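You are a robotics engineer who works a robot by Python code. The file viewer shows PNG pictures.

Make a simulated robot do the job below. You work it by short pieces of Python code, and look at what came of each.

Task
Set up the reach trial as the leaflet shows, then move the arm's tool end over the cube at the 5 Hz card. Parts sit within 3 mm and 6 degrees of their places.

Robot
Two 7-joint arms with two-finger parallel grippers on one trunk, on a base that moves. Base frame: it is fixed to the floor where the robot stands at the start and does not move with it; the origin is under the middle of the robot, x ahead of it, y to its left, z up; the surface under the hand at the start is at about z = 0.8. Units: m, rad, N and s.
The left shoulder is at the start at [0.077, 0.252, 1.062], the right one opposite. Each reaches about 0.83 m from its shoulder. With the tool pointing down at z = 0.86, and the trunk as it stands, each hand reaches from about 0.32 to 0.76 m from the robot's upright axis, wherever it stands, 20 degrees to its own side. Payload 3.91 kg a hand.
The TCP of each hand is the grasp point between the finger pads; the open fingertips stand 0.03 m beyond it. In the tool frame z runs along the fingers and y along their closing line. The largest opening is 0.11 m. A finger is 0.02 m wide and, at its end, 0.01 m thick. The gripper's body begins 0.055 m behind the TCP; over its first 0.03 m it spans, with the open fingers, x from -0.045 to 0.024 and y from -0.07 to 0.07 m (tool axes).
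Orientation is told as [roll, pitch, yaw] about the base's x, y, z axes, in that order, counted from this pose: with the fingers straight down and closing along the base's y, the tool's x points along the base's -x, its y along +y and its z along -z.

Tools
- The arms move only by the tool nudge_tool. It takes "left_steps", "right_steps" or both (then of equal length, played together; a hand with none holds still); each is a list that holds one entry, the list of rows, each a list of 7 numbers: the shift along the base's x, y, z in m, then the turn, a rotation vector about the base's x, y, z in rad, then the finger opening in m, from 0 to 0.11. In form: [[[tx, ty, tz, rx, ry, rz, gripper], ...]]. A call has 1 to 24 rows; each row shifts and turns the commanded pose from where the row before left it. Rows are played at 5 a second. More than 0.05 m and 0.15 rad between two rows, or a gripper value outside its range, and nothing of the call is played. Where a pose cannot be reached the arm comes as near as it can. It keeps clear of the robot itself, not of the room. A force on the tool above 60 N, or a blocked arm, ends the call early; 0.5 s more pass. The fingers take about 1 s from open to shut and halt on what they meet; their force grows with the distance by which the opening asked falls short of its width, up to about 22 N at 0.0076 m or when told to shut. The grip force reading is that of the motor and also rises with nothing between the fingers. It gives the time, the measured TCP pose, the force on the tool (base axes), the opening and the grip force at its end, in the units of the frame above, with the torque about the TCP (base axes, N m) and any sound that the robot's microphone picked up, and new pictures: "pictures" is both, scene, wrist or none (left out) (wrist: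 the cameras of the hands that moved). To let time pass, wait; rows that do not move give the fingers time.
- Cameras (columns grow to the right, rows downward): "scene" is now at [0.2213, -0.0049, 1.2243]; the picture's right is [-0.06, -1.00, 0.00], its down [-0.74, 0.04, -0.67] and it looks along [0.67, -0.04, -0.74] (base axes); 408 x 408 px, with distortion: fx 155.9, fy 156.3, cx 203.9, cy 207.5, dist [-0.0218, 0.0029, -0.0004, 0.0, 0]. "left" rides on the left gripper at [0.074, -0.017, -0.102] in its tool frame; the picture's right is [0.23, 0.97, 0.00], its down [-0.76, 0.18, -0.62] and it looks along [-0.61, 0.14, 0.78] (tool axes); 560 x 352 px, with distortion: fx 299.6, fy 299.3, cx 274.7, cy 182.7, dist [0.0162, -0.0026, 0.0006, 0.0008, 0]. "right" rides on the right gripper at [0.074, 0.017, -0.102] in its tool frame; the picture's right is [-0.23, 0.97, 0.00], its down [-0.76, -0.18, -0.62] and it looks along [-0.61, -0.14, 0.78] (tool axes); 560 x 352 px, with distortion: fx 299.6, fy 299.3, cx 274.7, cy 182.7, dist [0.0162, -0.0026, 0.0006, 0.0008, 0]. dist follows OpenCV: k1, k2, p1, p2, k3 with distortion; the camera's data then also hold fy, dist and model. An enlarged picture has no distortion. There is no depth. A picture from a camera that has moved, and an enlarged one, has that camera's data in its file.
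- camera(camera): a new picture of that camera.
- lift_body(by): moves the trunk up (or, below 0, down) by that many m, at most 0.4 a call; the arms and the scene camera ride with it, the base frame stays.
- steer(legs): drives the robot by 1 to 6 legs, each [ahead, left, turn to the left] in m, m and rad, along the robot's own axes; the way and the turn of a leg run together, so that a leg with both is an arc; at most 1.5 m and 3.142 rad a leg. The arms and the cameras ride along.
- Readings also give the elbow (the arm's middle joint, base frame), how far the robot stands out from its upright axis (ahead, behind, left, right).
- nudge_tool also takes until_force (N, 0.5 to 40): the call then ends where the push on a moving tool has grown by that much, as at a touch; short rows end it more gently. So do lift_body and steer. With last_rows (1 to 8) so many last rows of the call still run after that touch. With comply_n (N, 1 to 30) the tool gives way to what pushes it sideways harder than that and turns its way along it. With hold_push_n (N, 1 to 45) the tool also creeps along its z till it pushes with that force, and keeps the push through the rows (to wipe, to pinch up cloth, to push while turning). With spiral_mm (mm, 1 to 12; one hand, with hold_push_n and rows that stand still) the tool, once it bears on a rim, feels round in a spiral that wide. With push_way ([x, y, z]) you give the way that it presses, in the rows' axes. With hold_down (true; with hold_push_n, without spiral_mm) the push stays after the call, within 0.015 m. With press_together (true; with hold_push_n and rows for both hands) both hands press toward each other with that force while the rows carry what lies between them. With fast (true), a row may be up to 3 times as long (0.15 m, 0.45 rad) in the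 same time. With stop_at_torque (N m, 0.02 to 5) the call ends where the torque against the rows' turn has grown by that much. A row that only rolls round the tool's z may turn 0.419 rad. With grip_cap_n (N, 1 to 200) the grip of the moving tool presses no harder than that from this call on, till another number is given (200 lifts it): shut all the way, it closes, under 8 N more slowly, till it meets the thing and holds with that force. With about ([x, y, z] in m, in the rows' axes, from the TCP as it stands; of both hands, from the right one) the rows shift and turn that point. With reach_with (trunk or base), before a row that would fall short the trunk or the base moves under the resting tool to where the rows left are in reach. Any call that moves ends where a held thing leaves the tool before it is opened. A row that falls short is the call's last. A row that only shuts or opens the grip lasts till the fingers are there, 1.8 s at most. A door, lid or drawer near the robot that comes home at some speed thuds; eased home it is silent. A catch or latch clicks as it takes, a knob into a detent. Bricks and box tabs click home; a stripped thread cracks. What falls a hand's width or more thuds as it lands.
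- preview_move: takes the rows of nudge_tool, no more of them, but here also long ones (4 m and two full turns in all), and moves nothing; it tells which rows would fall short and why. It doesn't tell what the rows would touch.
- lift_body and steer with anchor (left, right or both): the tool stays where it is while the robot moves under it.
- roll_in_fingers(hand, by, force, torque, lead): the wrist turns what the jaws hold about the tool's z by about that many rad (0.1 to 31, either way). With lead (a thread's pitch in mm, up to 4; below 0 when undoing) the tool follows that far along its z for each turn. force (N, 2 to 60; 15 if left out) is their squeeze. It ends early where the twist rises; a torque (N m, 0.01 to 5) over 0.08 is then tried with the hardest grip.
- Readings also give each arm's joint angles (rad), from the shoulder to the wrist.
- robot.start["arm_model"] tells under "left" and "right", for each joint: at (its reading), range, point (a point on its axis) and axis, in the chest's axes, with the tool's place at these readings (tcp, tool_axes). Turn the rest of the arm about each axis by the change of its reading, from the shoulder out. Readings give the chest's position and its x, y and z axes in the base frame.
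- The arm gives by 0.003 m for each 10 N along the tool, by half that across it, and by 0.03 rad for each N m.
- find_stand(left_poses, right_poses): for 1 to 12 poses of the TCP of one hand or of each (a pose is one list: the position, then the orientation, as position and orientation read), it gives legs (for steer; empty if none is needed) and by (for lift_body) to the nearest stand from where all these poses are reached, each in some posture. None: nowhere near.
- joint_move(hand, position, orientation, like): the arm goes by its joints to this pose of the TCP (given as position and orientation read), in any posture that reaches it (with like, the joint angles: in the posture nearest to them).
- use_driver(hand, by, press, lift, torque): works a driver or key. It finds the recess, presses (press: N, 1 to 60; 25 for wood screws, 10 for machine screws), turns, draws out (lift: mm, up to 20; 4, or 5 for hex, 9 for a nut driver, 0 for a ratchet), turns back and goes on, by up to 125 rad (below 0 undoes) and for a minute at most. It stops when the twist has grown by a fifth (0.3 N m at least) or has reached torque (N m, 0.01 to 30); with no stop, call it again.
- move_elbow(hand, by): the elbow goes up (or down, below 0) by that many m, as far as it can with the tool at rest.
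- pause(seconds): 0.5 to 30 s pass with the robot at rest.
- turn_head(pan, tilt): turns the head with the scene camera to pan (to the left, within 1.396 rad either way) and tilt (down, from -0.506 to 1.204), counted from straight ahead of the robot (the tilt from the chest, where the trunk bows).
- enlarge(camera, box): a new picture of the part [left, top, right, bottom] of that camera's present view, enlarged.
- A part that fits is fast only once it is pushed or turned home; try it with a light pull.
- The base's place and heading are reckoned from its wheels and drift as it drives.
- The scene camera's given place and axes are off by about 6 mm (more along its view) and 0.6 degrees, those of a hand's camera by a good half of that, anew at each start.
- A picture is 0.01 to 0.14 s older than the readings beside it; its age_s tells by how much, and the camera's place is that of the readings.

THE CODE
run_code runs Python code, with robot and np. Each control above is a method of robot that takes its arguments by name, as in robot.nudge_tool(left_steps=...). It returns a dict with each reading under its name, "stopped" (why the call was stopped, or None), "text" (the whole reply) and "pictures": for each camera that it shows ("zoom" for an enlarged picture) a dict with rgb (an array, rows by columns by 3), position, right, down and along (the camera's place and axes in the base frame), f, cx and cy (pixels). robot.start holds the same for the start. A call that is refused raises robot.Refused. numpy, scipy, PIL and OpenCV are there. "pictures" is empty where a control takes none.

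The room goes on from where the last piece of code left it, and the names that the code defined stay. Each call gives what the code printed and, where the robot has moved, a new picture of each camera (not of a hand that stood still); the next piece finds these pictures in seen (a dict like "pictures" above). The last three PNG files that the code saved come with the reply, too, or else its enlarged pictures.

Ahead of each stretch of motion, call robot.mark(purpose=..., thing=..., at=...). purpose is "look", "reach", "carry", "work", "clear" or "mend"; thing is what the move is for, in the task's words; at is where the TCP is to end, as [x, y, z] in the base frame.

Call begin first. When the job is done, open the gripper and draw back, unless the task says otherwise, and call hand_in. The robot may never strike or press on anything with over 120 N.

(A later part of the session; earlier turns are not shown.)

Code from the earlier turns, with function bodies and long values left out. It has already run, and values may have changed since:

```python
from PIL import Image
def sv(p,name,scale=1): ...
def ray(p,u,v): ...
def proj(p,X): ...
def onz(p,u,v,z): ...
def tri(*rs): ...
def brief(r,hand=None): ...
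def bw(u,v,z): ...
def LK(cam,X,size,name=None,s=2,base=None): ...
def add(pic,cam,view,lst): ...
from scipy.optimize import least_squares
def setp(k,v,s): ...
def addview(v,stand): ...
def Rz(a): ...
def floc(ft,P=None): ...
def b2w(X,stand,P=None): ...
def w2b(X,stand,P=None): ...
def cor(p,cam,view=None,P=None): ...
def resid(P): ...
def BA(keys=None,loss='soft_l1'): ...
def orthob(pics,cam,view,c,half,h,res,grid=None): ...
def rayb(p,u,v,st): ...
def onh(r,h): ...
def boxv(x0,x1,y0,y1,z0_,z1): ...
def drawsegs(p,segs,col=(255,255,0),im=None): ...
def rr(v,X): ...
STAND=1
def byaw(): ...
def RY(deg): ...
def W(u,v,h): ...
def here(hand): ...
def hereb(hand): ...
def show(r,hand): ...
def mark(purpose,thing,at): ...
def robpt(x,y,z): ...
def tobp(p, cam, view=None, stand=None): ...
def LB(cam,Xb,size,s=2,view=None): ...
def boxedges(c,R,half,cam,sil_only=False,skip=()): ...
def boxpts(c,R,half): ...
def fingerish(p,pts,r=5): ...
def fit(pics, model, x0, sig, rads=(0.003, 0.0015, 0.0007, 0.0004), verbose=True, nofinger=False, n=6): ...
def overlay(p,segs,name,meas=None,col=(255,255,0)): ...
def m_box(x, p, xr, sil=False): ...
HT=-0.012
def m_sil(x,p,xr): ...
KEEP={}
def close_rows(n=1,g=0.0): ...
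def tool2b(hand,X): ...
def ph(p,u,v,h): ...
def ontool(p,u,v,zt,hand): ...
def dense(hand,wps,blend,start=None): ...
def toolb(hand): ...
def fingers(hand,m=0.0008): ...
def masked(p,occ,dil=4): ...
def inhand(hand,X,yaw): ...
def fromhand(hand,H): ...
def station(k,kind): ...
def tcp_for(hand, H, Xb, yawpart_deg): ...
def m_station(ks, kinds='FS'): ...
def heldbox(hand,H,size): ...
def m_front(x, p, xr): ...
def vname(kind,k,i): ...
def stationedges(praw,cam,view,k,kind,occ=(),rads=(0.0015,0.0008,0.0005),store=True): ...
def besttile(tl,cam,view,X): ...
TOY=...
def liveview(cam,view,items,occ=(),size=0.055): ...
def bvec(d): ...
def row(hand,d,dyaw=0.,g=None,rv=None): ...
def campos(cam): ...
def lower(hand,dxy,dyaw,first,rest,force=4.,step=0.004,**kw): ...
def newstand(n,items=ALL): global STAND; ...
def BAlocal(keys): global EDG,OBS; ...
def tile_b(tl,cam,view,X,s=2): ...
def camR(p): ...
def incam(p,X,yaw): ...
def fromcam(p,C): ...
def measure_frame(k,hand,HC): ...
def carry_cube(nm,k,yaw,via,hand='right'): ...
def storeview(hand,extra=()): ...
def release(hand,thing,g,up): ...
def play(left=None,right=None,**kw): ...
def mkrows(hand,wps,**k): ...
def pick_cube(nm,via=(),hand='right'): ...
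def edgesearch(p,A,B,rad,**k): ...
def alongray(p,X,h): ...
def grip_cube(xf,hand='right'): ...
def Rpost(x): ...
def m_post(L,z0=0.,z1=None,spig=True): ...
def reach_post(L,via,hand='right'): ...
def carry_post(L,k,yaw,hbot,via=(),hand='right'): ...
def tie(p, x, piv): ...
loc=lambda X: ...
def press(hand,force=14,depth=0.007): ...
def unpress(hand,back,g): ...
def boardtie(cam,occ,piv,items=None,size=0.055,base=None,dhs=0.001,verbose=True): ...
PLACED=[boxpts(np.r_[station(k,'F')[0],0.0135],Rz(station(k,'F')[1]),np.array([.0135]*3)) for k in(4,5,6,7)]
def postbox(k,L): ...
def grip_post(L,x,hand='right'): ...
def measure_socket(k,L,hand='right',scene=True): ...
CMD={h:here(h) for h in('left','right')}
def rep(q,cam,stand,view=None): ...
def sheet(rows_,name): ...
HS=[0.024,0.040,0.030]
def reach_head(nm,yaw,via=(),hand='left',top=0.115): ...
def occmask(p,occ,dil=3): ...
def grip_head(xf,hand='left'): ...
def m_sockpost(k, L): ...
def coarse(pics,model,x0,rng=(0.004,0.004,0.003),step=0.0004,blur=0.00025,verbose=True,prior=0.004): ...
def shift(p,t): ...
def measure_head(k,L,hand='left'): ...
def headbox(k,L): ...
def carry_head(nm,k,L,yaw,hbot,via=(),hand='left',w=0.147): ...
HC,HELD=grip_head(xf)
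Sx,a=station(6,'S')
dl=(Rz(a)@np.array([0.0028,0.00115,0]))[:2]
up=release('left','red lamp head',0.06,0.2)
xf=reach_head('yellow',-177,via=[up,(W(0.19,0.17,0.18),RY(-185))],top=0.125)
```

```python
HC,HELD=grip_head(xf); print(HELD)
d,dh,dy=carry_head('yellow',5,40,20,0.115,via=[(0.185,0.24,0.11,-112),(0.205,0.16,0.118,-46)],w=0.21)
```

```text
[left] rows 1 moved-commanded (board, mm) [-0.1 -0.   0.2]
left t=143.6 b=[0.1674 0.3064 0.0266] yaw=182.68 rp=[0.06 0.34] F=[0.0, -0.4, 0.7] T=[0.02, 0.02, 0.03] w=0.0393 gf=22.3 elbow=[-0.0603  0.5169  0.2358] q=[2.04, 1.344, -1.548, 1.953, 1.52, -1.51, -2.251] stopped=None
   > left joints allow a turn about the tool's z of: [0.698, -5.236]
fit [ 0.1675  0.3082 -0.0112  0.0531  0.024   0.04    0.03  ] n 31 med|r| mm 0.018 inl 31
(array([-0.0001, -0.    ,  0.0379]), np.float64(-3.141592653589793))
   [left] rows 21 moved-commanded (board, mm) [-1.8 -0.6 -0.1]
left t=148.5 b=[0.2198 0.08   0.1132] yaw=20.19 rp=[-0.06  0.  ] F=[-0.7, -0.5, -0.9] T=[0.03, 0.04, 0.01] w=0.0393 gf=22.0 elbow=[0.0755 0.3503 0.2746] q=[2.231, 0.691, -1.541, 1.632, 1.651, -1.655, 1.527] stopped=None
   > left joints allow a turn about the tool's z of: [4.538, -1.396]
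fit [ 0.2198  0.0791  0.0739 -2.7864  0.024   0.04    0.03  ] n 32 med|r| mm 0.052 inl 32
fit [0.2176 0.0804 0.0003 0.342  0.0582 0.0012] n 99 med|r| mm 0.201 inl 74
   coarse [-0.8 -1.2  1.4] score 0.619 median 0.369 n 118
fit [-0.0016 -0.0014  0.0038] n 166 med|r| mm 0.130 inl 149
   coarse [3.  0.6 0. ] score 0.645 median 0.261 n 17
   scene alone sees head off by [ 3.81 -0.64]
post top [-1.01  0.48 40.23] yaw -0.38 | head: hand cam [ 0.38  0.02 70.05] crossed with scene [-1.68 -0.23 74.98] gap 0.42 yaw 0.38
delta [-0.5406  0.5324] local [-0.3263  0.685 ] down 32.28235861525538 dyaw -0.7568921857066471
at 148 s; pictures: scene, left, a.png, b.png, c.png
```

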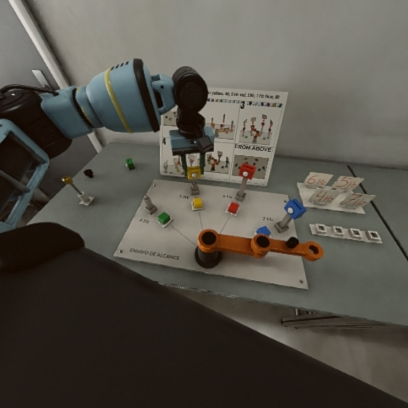

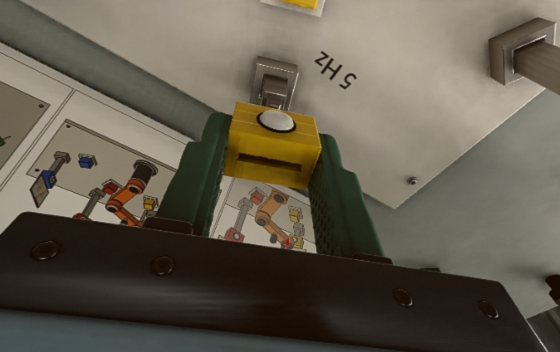

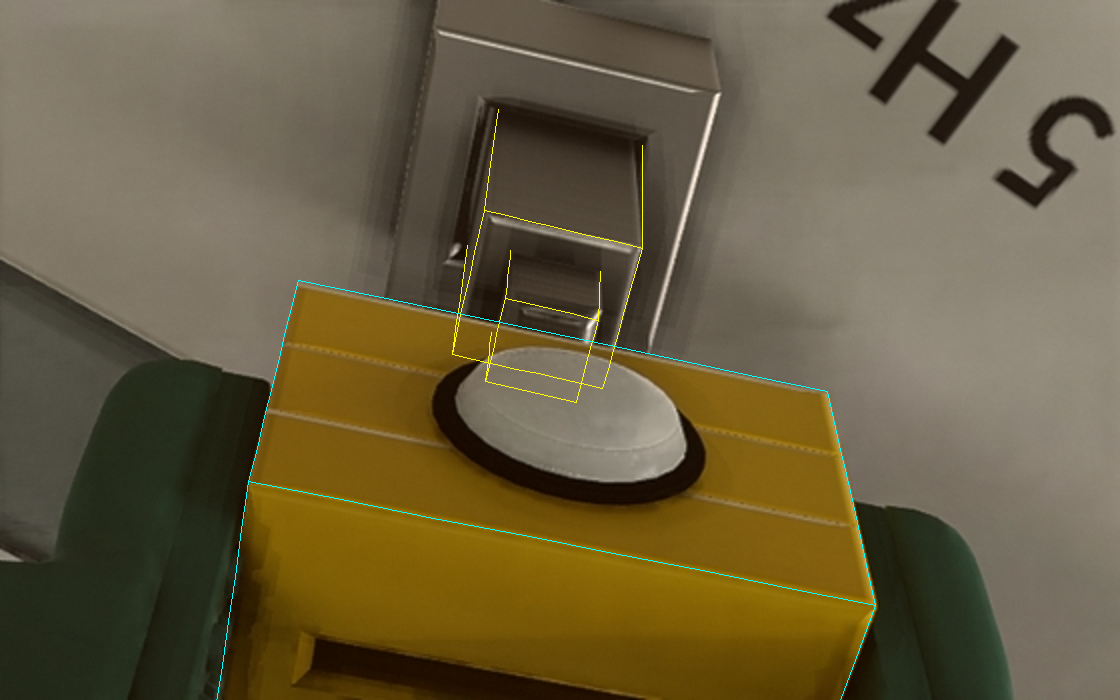

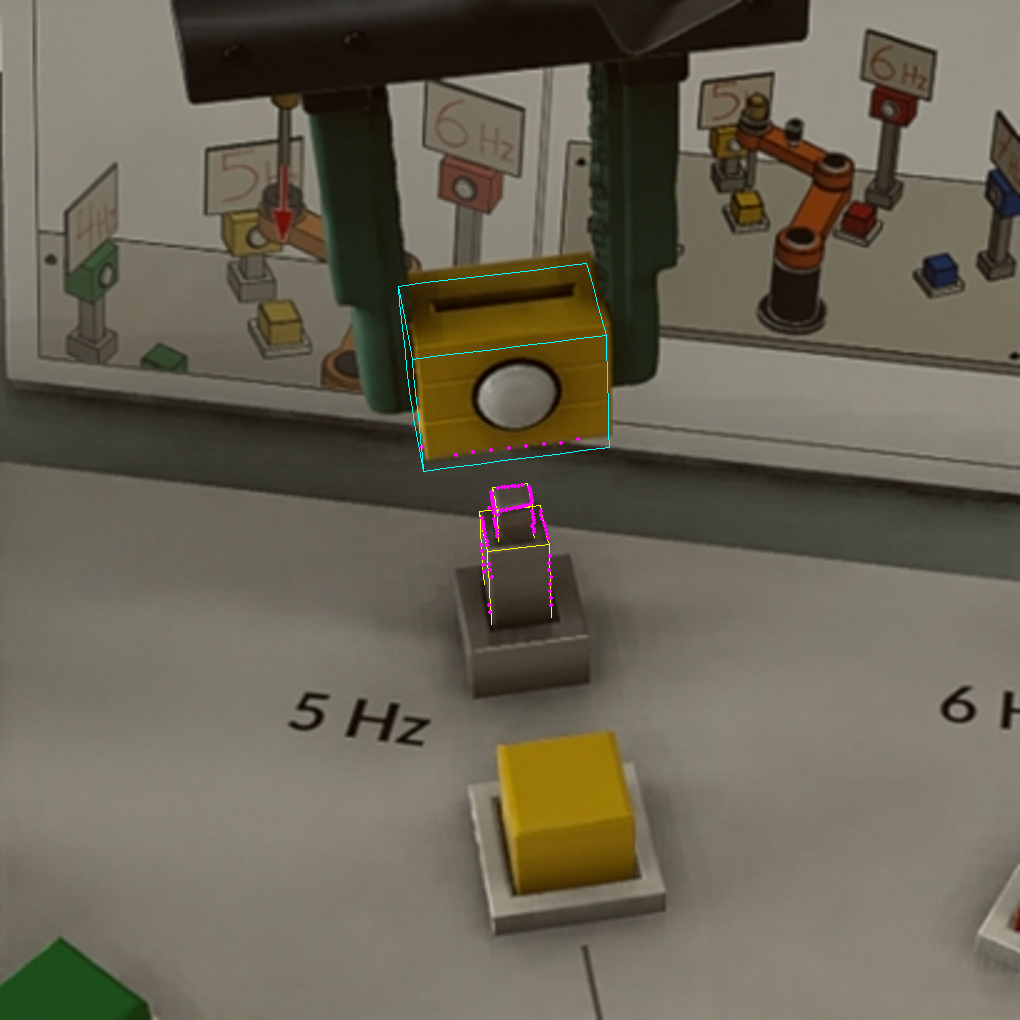

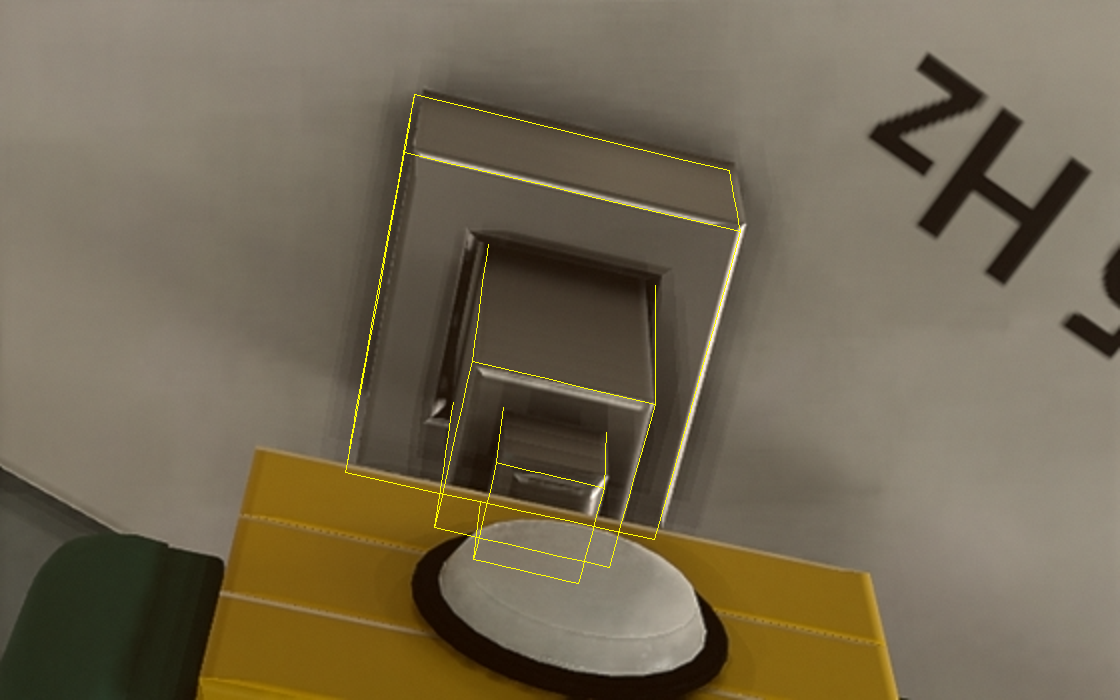

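```python
def fit(pics,model,x0,sig,rads=(0.003,0.0015,0.0007,0.0004),verbose=True,nofinger=False,n=6,xinit=None):
    x0=np.array(x0,float); x=x0.copy() if xinit is None else np.array(xinit,float); sig=np.array(sig,float)
    for rad in rads:
        xr=x.copy(); meas=[]
        for p in pics:
            meas.append([edgesearch(p,A,B,max(2.5,rad*p['f']/((np.asarray(A)-p['position'])@p['along'])),n=n) for A,B in model(x,p,xr)])
        def raw(x):
            o=[];w=[];sg=[]
            for p,m in zip(pics,meas):
                for (A,B),pts in zip(model(x,p,xr),m):
                    if len(pts)==0: continue
                    a,b=proj(p,np.array([A,B])); t=(b-a)/np.linalg.norm(b-a); sc=p['f']/((np.asarray(A)-p['position'])@p['along'])
                    o.append((pts-a)@np.array([-t[1],t[0]])/sc); w.append(np.full(len(pts),np.sqrt(2/n))); sg.append(np.full(len(pts),max(0.00015,rad/6,1.0/sc)))
            return (np.concatenate(o),np.concatenate(w),np.concatenate(sg)) if o else (np.zeros(0),)*3
        def res(x):
            r,w,sg=raw(x); r=r/sg
            return np.concatenate([w*np.sign(r)*np.sqrt(np.log1p(r*r)),(x-x0)/sig])
        x=least_squares(res,x,x_scale=sig).x
    r=raw(x)[0]
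    if verbose and len(r): print('fit',np.round(x,5),'n',len(r),'med|r| mm %.3f'%(np.median(np.abs(r))*1e3),'inl',int((np.abs(r)<0.0003).sum()))
    fit.meas=meas
    return x
def measure_head(k,L,hand='left'):
    Sx,a=station(k,'S'); Lm=L*1e-3; loc=lambda X:np.round(((X-np.r_[Sx,0])@Rz(a))*1e3,2)
    pk=LB(hand,(Sx[0],Sx[1],Lm+0.012),0.06); X,y,R=fromcam(pk,HC); fg=fingers(hand,0.0003)
    qh=LB(hand,X+[0,0,.015],0.065); q0=LB(hand,(Sx[0],Sx[1],0.018),0.06)
    xg=fit([masked(qh,fingers(hand,-0.0012),1)],m_box,[*X,y]+HS,[.001,.001,.0004,.004,1e-5,1e-5,1e-5],rads=(0.0008,0.0004),n=8)
    hV=boxpts(xg[:3]+[0,0,.015],Rz(xg[3]),np.array([.0125,.0205,.0155])); oc=fg+[hV]
    md=m_sockpost(k,L); ms=m_station([k],'S'); body=tool2b(hand,boxv(-.05,.1,-.06,.06,-.3,-.055))
    xs=boardtie('scene',oc+PLACED+TOY+[body],Sx,dhs=1e-5,verbose=False)
    qs=tie(LB('scene',(Sx[0],Sx[1],Lm*0.7+0.02),0.09,2.5),xs,Sx)
    P0=[Sx[0],Sx[1],0.0003,a,0,0]; PS=[.00025,.00025,1e-5,.01,.003,.003]
    def mo(t,p,tr):
        s=[(A+t[:3],B+t[:3]) for A,B in md(np.array(P0),p,np.array(P0))]
        return s+(ms(np.r_[t[:3],0],p,np.r_[tr[:3],0]) if p.get('low') else [])
    pics=[masked(pk,oc),dict(masked(q0,oc),low=True)]
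    t=coarse(pics,mo,[0,0,0],rng=(0.004,0.004,0)); t=fit(pics,mo,[0,0,0],[.002,.002,.0008],rads=(0.0006,0.0004),n=8,xinit=t)
    xp=fit([shift(pics[0],-t),shift(pics[1],-t)],md,P0,PS,rads=(0.0005,0.0004),n=8)
    x2=xg.copy(); x2[:3]-=t
    o=pk['position']-t; topc=xp[:3]+Rpost(xp)@[0,0,Lm]; dr=(topc-o)/abs((topc-o)[2])
    mh=lambda s,p,sr:m_box(np.r_[x2[:3]+np.r_[s,0],x2[3:]],p,x2)
    qm=masked(qs,fingers(hand,0.0005)+[body]); xc=coarse([qm],m_box,x2,rng=(0.003,0.003,0))
    s=fit([qm],mh,[0,0],[.002,.002],rads=(0.001,0.0006),n=8,verbose=False,xinit=(xc-x2)[:2]); print('   scene alone sees head off by',np.round(s@Rz(a)[:2,:2]*1e3,2))
    xa=np.r_[x2[:2]+s,x2[2:]]; m2=fit.meas[0]; os_=qs['position']; Xh,e=tri((x2[:3],dr/np.linalg.norm(dr)),(os_,(xa[:3]-os_)/np.linalg.norm(xa[:3]-os_)))
    print('post top',loc(topc),'yaw',round(np.degrees(xp[3]-a),2),'| head: hand cam',loc(x2[:3]),'crossed with scene',loc(Xh),'gap',round(e[0]*2e3,2),'yaw',round((np.degrees(xg[3]-a))%360-180,2))
    q=shift(pk,-t); im=overlay(q,md(xp,q,xp),None); drawsegs(q,m_box(x2,q,x2),(0,255,255),im).save('a.png')
    im=overlay(qs,md(xp,qs,xp)+ms(np.zeros(4),qs,np.zeros(4)),None,m2); drawsegs(qs,m_box(x2,qs,x2),(0,255,255),im).save('b.png')
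    q=shift(q0,-t); overlay(q,md(xp,q,xp)+ms(np.zeros(4),q,np.zeros(4)),'c.png')
    hz=0.5*(Xh[2]+x2[2]); Xf=x2[:3]+dr*(x2[2]-hz)
    d=(topc-Xf)[:2]; dy=(np.degrees(xp[3]-xg[3])+45)%90-45
    print('delta',d*1e3,'local',((np.r_[d,0])@Rz(a))[:2]*1e3,'down',(hz-topc[2])*1e3,'dyaw',dy)
    return d,topc[2]-hz,dy
d,dh,dy=measure_head(5,40)
```

```text
fit [ 0.2197  0.0791  0.074  -2.7868  0.024   0.04    0.03  ] n 32 med|r| mm 0.067 inl 32
   coarse [-0.8  0.   0. ] score 0.648 median 0.373 n 117
fit [-0.0012 -0.0001  0.0011] n 168 med|r| mm 0.111 inl 143
fit [ 0.2211  0.0804  0.0003  0.3487  0.0008 -0.0002] n 112 med|r| mm 0.072 inl 108
   coarse [1. 1. 0.] score 0.710 median 0.389 n 19
   scene alone sees head off by [1.44 0.51]
post top [ 0.08  0.05 40.3 ] yaw 0.01 | head: hand cam [-0.55 -0.96 72.91] crossed with scene [-1.03 -0.68 74.36] gap 0.87 yaw 0.36
delta [0.5225 1.3402] local [0.9488 1.0811] down 33.33208665380001 dyaw -0.3510317874536213
at 148 s; pictures: a.png, b.png, c.png
```

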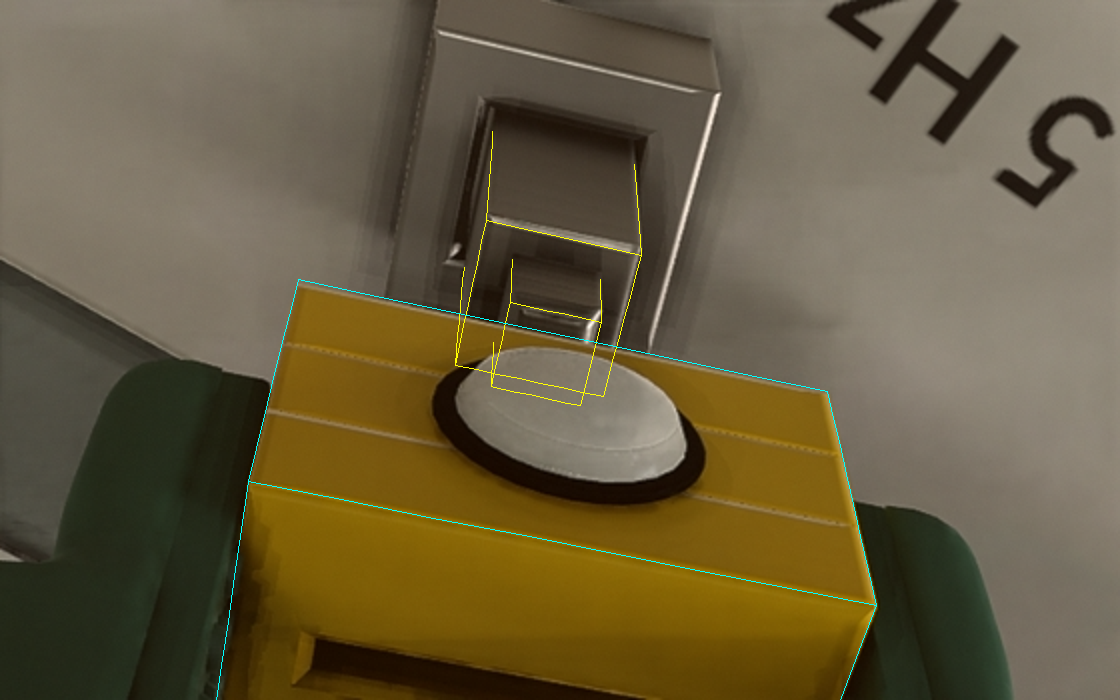

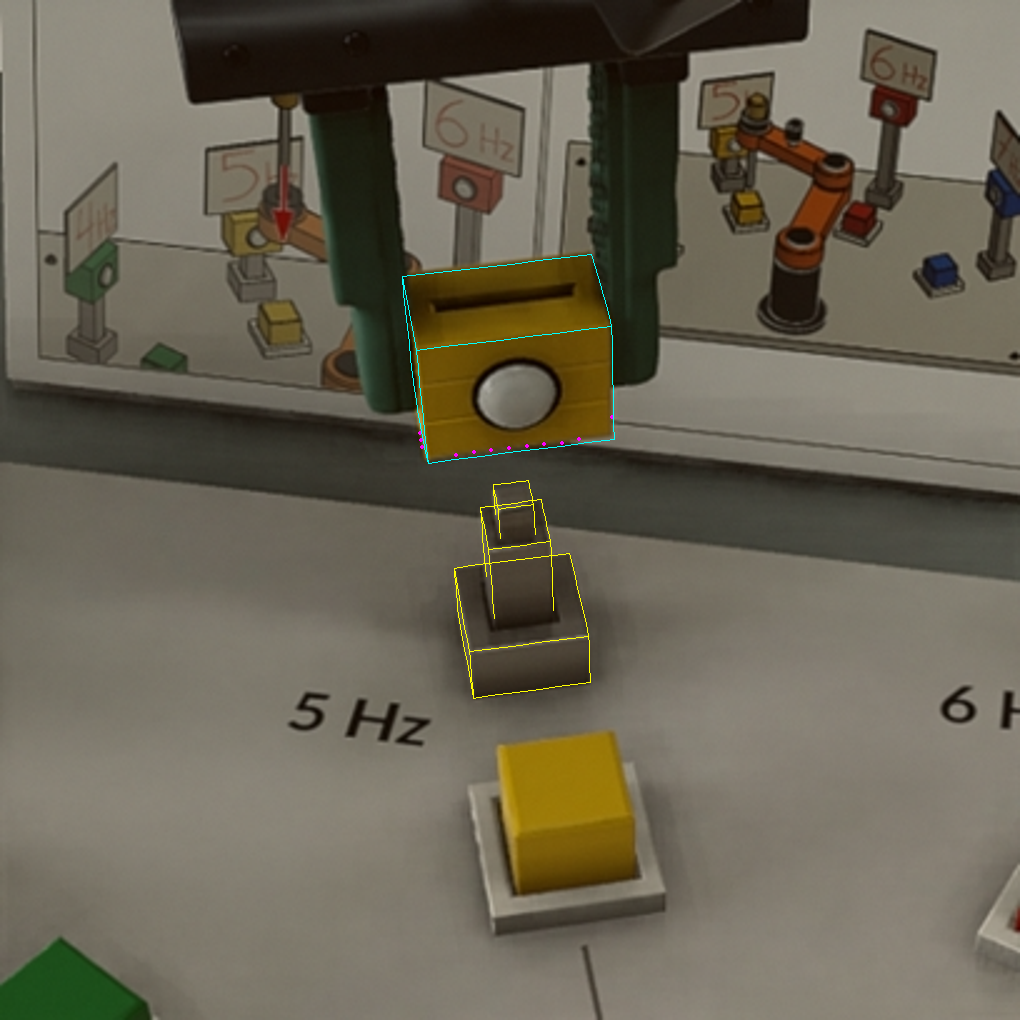

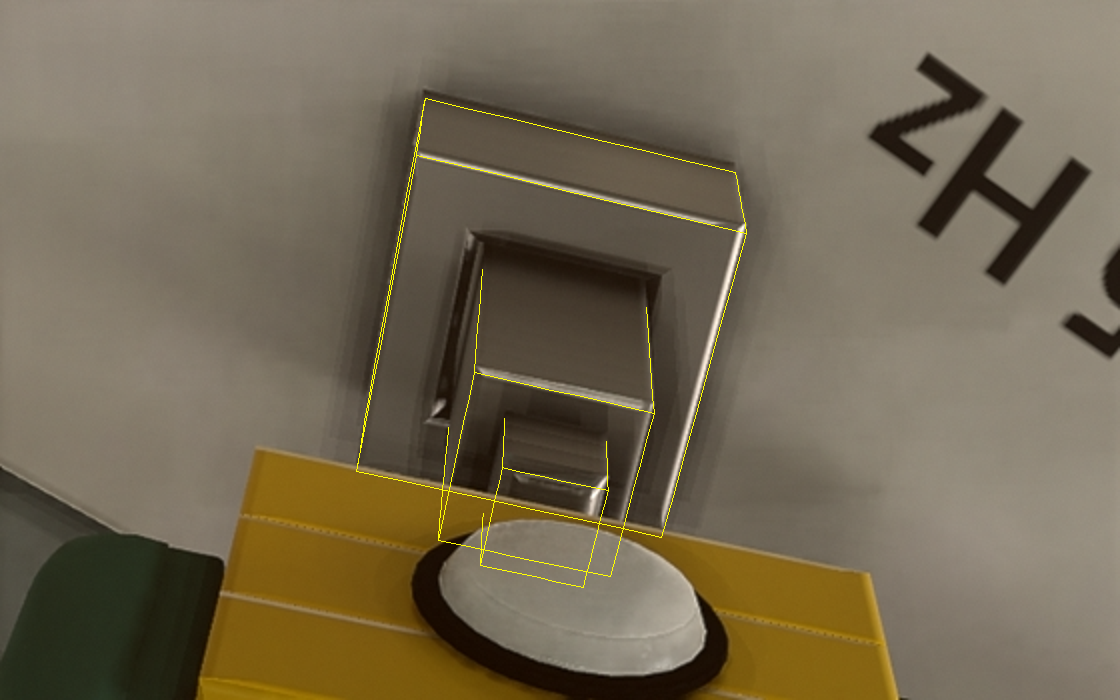

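```python
Sx,a=station(5,'S')
dl=(Rz(a)@np.array([0.0008,0.00095,0]))[:2]
r=lower('left',dl,0,0.013,0.034-0.013+0.007,force=10)
sv(LB('scene',(Sx[0],Sx[1],0.04),0.08),'b.png')
```

```text
[left] rows 10 moved-commanded (board, mm) [ 0.4 -0.2  6.1]
left t=151.3 b=[0.2207 0.081  0.0783] yaw=20.08 rp=[0.11 0.29] F=[-2.2, -0.9, 0.8] T=[0.0, 0.16, -0.02] w=0.0393 gf=22.4 elbow=[0.0803 0.3549 0.2588] q=[2.185, 0.696, -1.578, 1.641, 1.616, -1.593, 1.522] stopped=stopped in row 10 (left hand): the force on the tool changed by as much as was asked; the commanded pose now lies on the row's line, as far along as the tool got
   > left joints allow a turn about the tool's z of: [4.363, -1.396]
   > heard: snap
   > stopped in row 10 (left hand): the force on the tool changed by as much as was asked; the commanded pose now lies on the row's line, as far along as the tool got
   went (mm): camera [ -0.8   1.3 -32.5] tcp [  0.9   1.  -34.9]
at 151 s; pictures: scene, left, b.png
```

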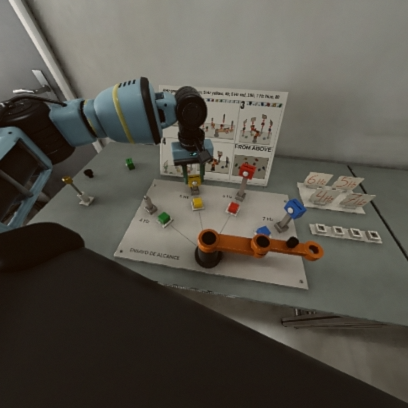

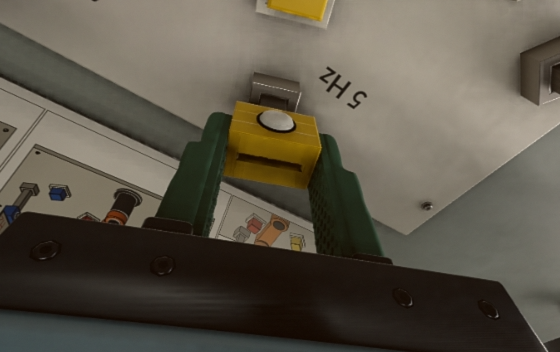

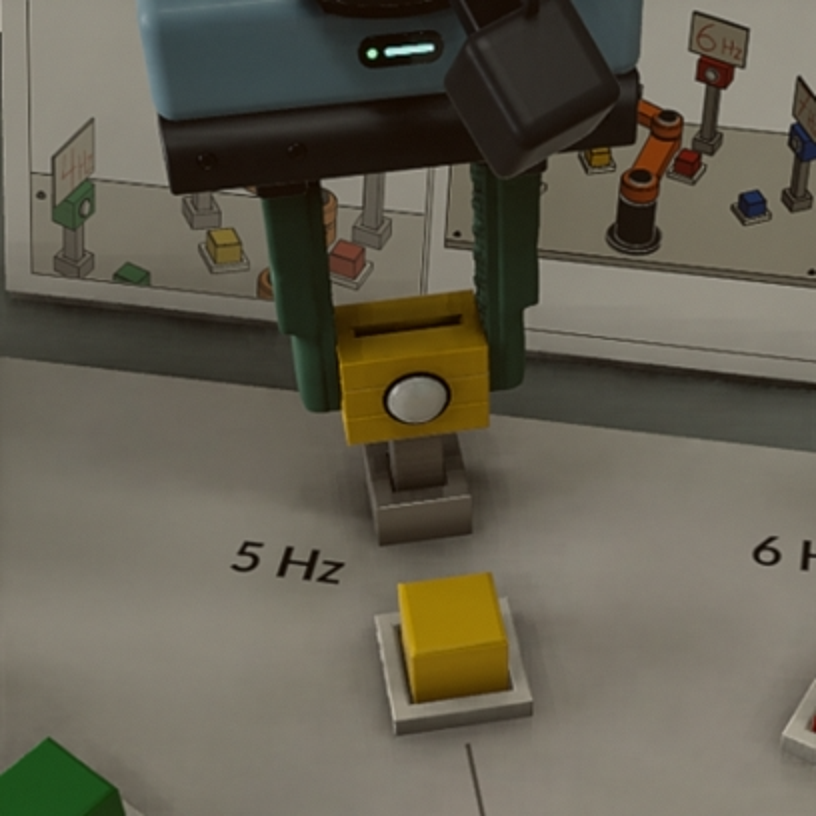

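```python
PLACED.append(headbox(5,40))
up=release('left','yellow lamp head',0.06,0.15)
xf=reach_head('green',-53,via=[up,(W(0.255,0.29,0.15),RY(-28))])
Image.open('a.png').save('pick.png')
HC,HELD=grip_head(xf); print(HELD)
d,dh,dy=carry_head('green',4,60,60,0.135,via=[(0.22,0.31,0.125,0)],w=0.18)
```

```text
[left] rows 1 moved-commanded (board, mm) [ 1.9  0.8 -0.3]
   [left] rows 15 moved-commanded (board, mm) [ 0.6 -0.1  1.7]
left t=155.4 b=[0.3318 0.381  0.0274] yaw=-53.03 rp=[-0.17 -0.06] F=[-0.6, 0.1, 0.1] T=[-0.02, 0.0, 0.0] w=0.0604 gf=0.0 elbow=[0.025  0.4367 0.2343] q=[2.086, 0.986, -1.578, 1.031, 1.576, -1.517, -0.653] stopped=None
   > left joints allow a turn about the tool's z of: [2.269, -3.665]
fit [ 0.3303  0.3827 -0.012   2.2188  0.024   0.04    0.03  ] n 42 med|r| mm 0.030 inl 42
in tool [ 0.0023 -0.0001  0.0394] 180.1570929347535
   [left] rows 1 moved-commanded (board, mm) [-2.2  0.1  0.2]
left t=156.4 b=[0.3296 0.3811 0.0276] yaw=-53.03 rp=[-0.17 -0.06] F=[0.1, 0.1, 0.0] T=[0.03, 0.01, 0.0] w=0.0394 gf=21.8 elbow=[0.0259 0.4359 0.2343] q=[2.084, 0.986, -1.576, 1.03, 1.574, -1.515, -0.653] stopped=None
   > left joints allow a turn about the tool's z of: [2.269, -3.665]
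fit [ 0.3279  0.3831 -0.0115  2.2163  0.024   0.04    0.03  ] n 34 med|r| mm 0.073 inl 34
(array([0.0027, 0.    , 0.0391]), np.float64(3.141592653589793))
   [left] rows 16 moved-commanded (board, mm) [ 0.8 -0.6 -2. ]
left t=160.0 b=[0.1189 0.2059 0.1333] yaw=60.01 rp=[-0.23  0.23] F=[-0.4, -1.1, -0.6] T=[-0.05, -0.01, -0.04] w=0.0394 gf=22.2 elbow=[-0.0152  0.4799  0.2727] q=[2.304, 1.164, -1.508, 2.131, 1.744, -1.712, 2.258] stopped=None
   > left joints allow a turn about the tool's z of: [5.236, -0.698]
fit [ 0.1188  0.2032  0.0955 -2.0944  0.024   0.04    0.03  ] n 34 med|r| mm 0.060 inl 31
   coarse [-0.4 -1.6  0. ] score 0.611 median 0.340 n 164
fit [-0.0003 -0.0014 -0.0001] n 197 med|r| mm 0.106 inl 187
fit [ 0.1174  0.2038  0.0003  1.0456  0.0018 -0.0004] n 146 med|r| mm 0.095 inl 139
   coarse [0.2 0.2 0. ] score 0.740 median 0.325 n 18
   scene alone sees head off by [ 0.19 -0.04]
post top [ 0.05 -0.07 60.3 ] yaw -0.14 | head: hand cam [ 1.56 -1.07 95.57] crossed with scene [ 1.51 -1.05 95.75] gap 0.08 yaw -0.04
delta [-1.6106 -0.7705] local [-1.4718  1.0107] down 35.35931427041551 dyaw -0.09180358429324542
at 160 s; pictures: scene, left, a.png, b.png, c.png
```

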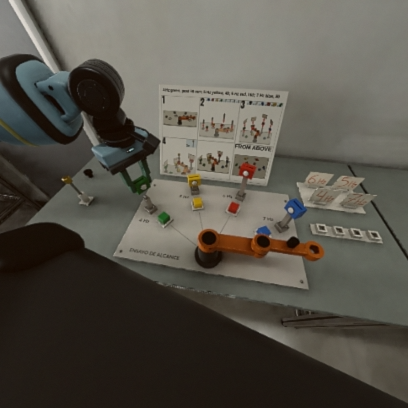

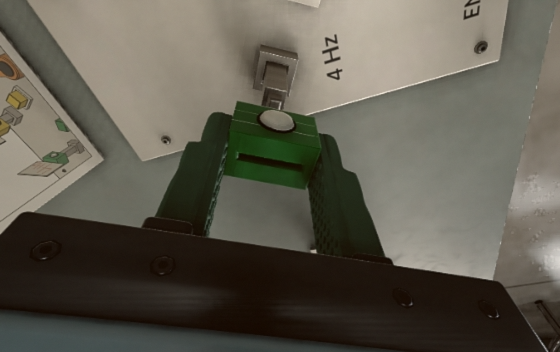

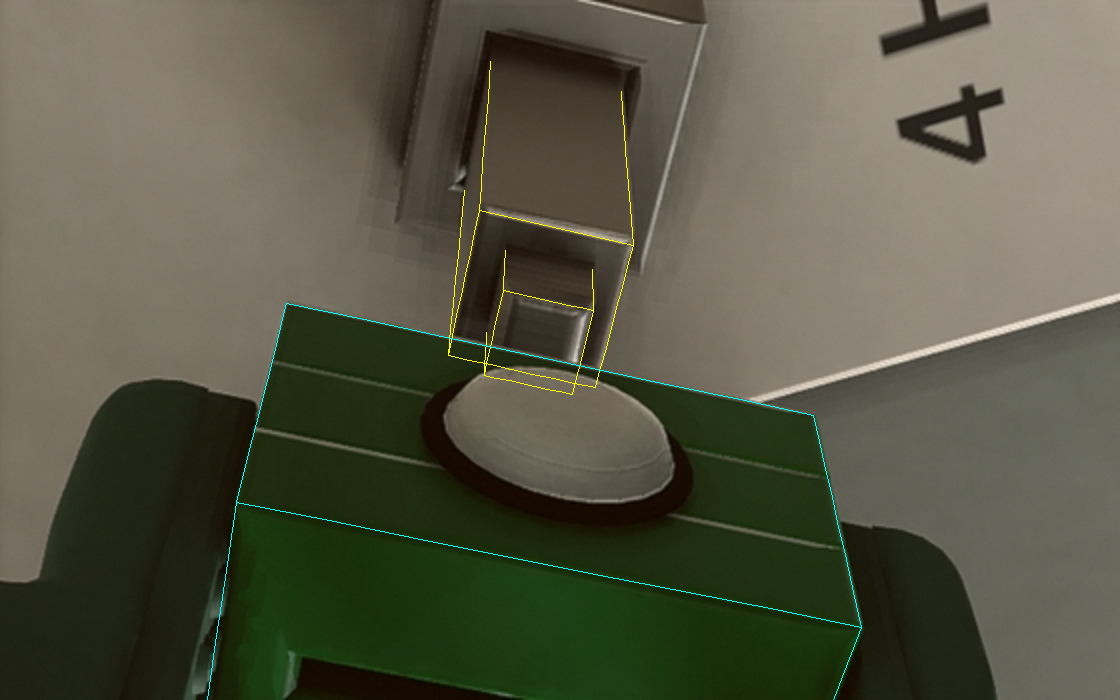

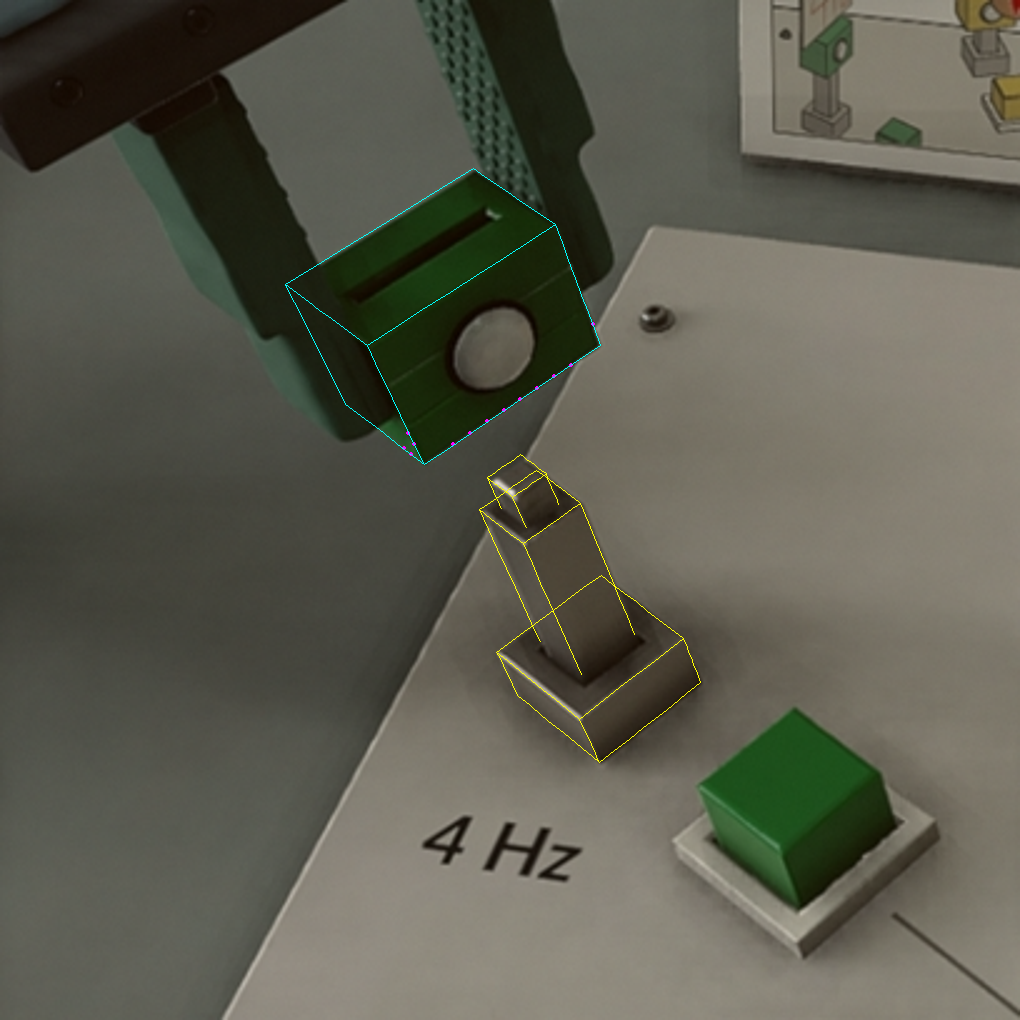

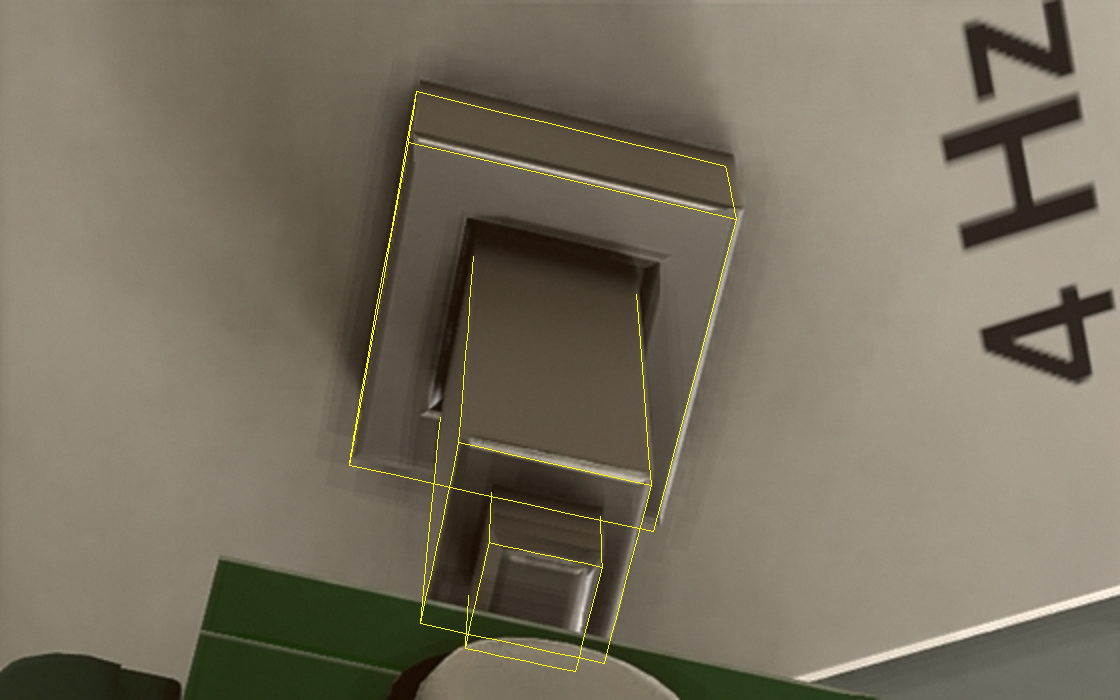

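```python
Sx,a=station(4,'S')
dl=(Rz(a)@np.array([-0.0018,0.0011,0]))[:2]
r=lower('left',dl,0,0.013,0.0355-0.013+0.007,force=10)
sv(LB('scene',(Sx[0],Sx[1],0.05),0.08),'b.png')
pb1=rep(KEEP['L2_bush'],'left',1); pb2=rep(KEEP['S3_bush'],'scene',1)
Xb,e=tri(ray(pb1,660,436),ray(pb2,344,365)); print('bush top',Xb,e)
def circ(c,r_,n=16,R=np.eye(3)):
    t=np.linspace(0,2*np.pi,n+1); P=np.asarray(c)+np.stack([r_*np.cos(t),r_*np.sin(t),0*t],1)@R.T; return list(zip(P[:-1],P[1:]))
for uv in [(510,470),(810,395),(607,448),(716,423)]: print(np.linalg.norm(onz(pb1,*uv,Xb[2])-Xb))
segs=circ(Xb,0.014)+circ(Xb-[0,0,.014],0.014)+circ(Xb-[0,0,.014],0.008)+circ(np.r_[Xb[:2],HT],0.008)+circ(Xb,0.005)
overlay(pb1,segs,'a.png'); overlay(pb2,segs,'c.png')
```

```text
[left] rows 10 moved-commanded (board, mm) [ 0.5 -0.1  7. ]
left t=162.8 b=[0.1176 0.2047 0.0978] yaw=59.90 rp=[-0.29  0.17] F=[-0.2, -0.4, 0.6] T=[-0.02, -0.04, -0.01] w=0.0394 gf=22.0 elbow=[-0.0193  0.4831  0.2652] q=[2.239, 1.176, -1.555, 2.161, 1.667, -1.637, 2.264] stopped=stopped in row 10 (left hand): the force on the tool changed by as much as was asked; the commanded pose now lies on the row's line, as far along as the tool got
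   > left joints allow a turn about the tool's z of: [5.236, -0.698]
   > heard: snap
   > stopped in row 10 (left hand): the force on the tool changed by as much as was asked; the commanded pose now lies on the row's line, as far along as the tool got
   went (mm): camera [ -2.4  -0.8 -35.1] tcp [ -1.3  -1.1 -35.5]
bush top [0.2454 0.5137 0.0186] [0.0006777317402554521, 0.0006777317402555781]
0.015191549741630311
0.01416055061348497
0.005663192389338054
0.005199631420692993
at 163 s; pictures: scene, left, b.png, a.png, c.png
```

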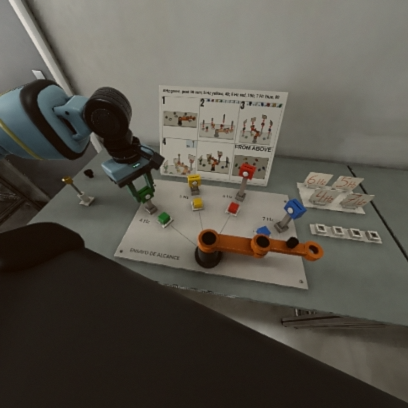

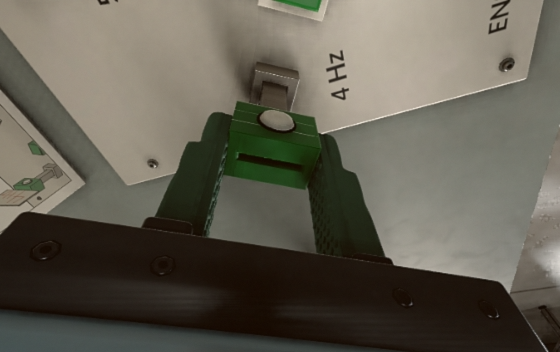

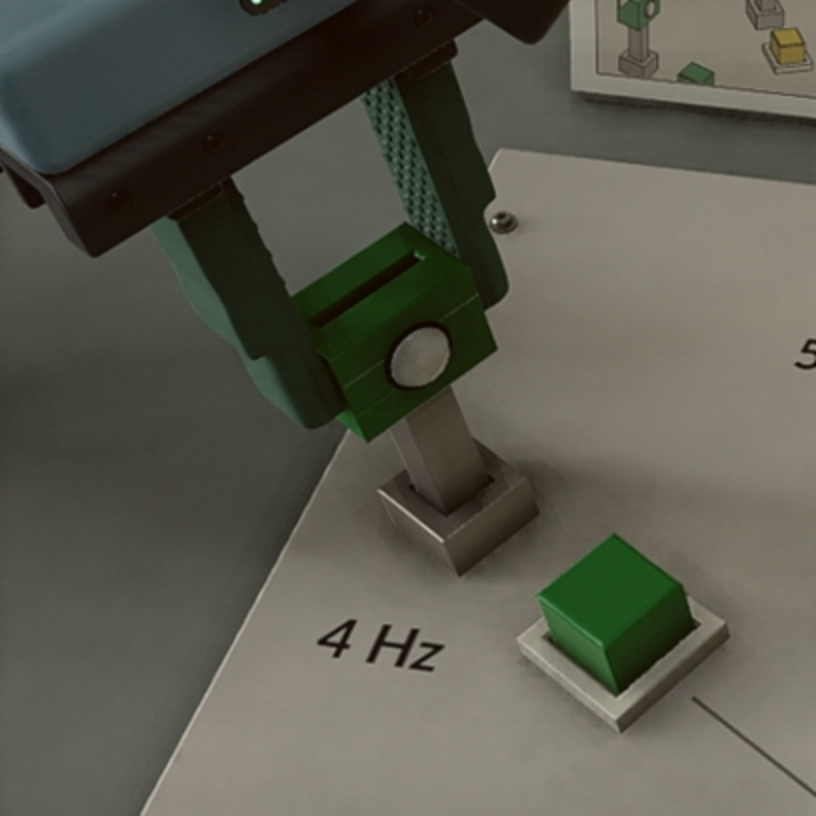

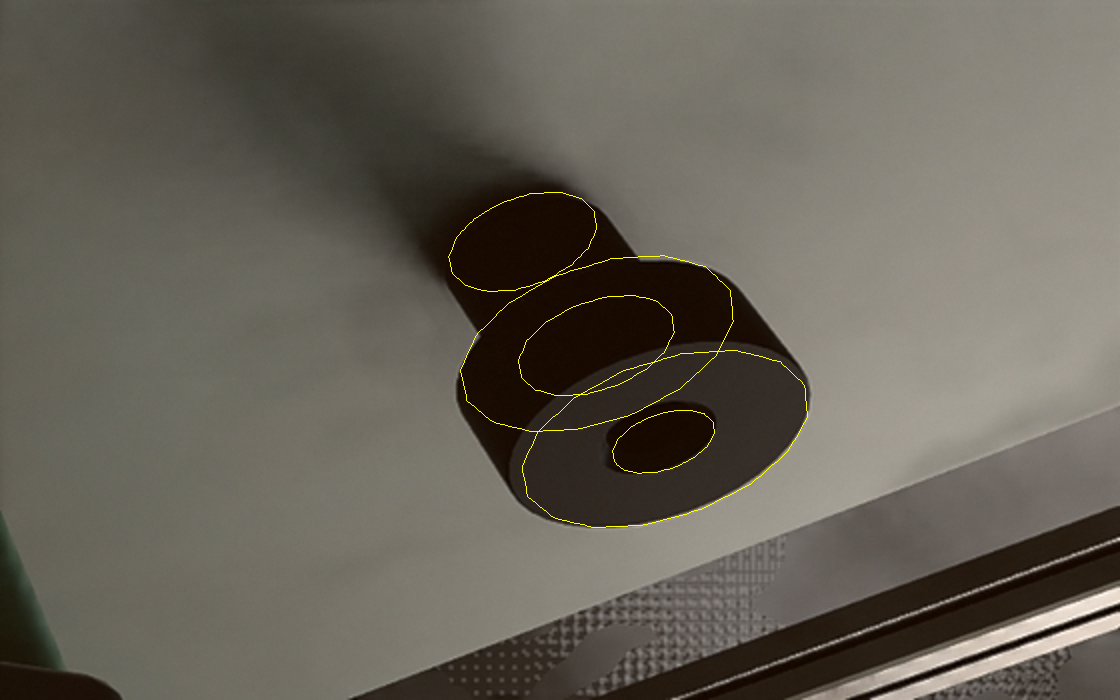

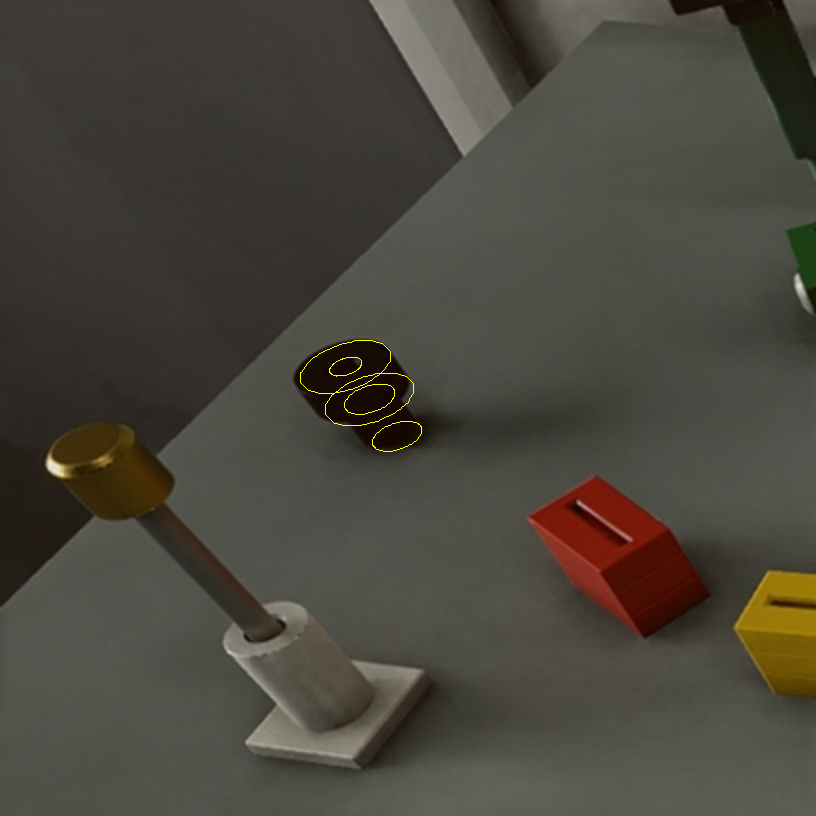

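```python
PLACED.append(headbox(4,60))
up=release('left','green lamp head',0.06,0.17)
BU=np.array([0.2455,0.5145])
mark('reach','bush',W(*BU,0.038))
rows=mkrows('left',[up,(W(0.22,0.40,0.165),RY(10),0.052),(W(*BU,0.125),RY(-10)),(W(*BU,0.038),None)],blend=[0.04,0.08,0.035],v=0.046,w=0.146)
r=play(left=rows); show(r,'left')
def cyl_segs(c,r_,z0,z1,cam,top=True,bot=True,sides=True,R=np.eye(3),n=20):
    c=np.asarray(c,float); d=(np.asarray(cam)-c)@R; az=np.arctan2(d[1],d[0]); half=np.arccos(min(0.99,r_/np.hypot(d[0],d[1])))
    P=lambda t,z:c+R@np.array([r_*np.cos(t),r_*np.sin(t),z]); segs=[]
    if top:
        t=np.linspace(0,2*np.pi,n+1); segs+=[(P(a_,z1),P(b_,z1)) for a_,b_ in zip(t[:-1],t[1:])]
    if bot:
        t=np.linspace(az-half,az+half,n//2+1); segs+=[(P(a_,z0),P(b_,z0)) for a_,b_ in zip(t[:-1],t[1:])]
    if sides: segs+=[(P(az+s*half,z0),P(az+s*half,z1)) for s in(1,-1)]
    return segs
def m_bush(x,p,xr):
    # x: u,v,h of the top, flange radius, flange thickness, hole radius
    return cyl_segs(x[:3],x[3],-x[4],0,p['position'])+cyl_segs(x[:3],x[5],0,0,p['position'],bot=False,sides=False,n=12)
p=LB('left',(*BU,0.008),0.06); q=masked(p,fingers('left'))
x0=[*BU,0.018,0.0148,0.012,0.0054]; xc=coarse([q],m_bush,x0,rng=(0.005,0.005,0))
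xb=fit([q],m_bush,x0,[.005,.005,.0007,.001,.002,.001],rads=(0.001,0.0006,0.0004),n=2,xinit=xc)
im=np.asarray(p['rgb']).astype(float); pg=dict(p,rgb=(255*(im/255)**0.6).astype(np.uint8))
overlay(pg,m_bush(xb,p,xb),'a.png'); sv(pg,'b.png'); print(inhand('left',xb[:3],0),p['position'])
sv(LB('scene',(*BU,0.02),0.08,2.5),'c.png')
```

```text
[left] rows 1 moved-commanded (board, mm) [-0.1  0.1 -0.1]
   [left] rows 15 moved-commanded (board, mm) [-0.9  0.2 -0.6]
left t=166.9 b=[0.2448 0.5146 0.0373] yaw=-9.94 rp=[ 0.   -0.11] F=[-0.6, 0.4, -0.4] T=[0.0, -0.02, 0.0] w=0.0523 gf=0.0 elbow=[-0.0662  0.5143  0.2417] q=[2.073, 1.353, -1.557, 1.225, 1.574, -1.522, -0.072] stopped=None
   > left joints allow a turn about the tool's z of: [2.793, -2.967]
   coarse [-2.2  1.4  0. ] score 0.456 median 0.210 n 90
fit [0.2435 0.516  0.0181 0.015  0.0118 0.0051] n 72 med|r| mm 0.067 inl 69
(array([0.0016, 0.0011, 0.0193]), np.float64(0.17355558148697087)) [0.1666 0.514  0.1396]
at 167 s; pictures: scene, left, a.png, b.png, c.png
```

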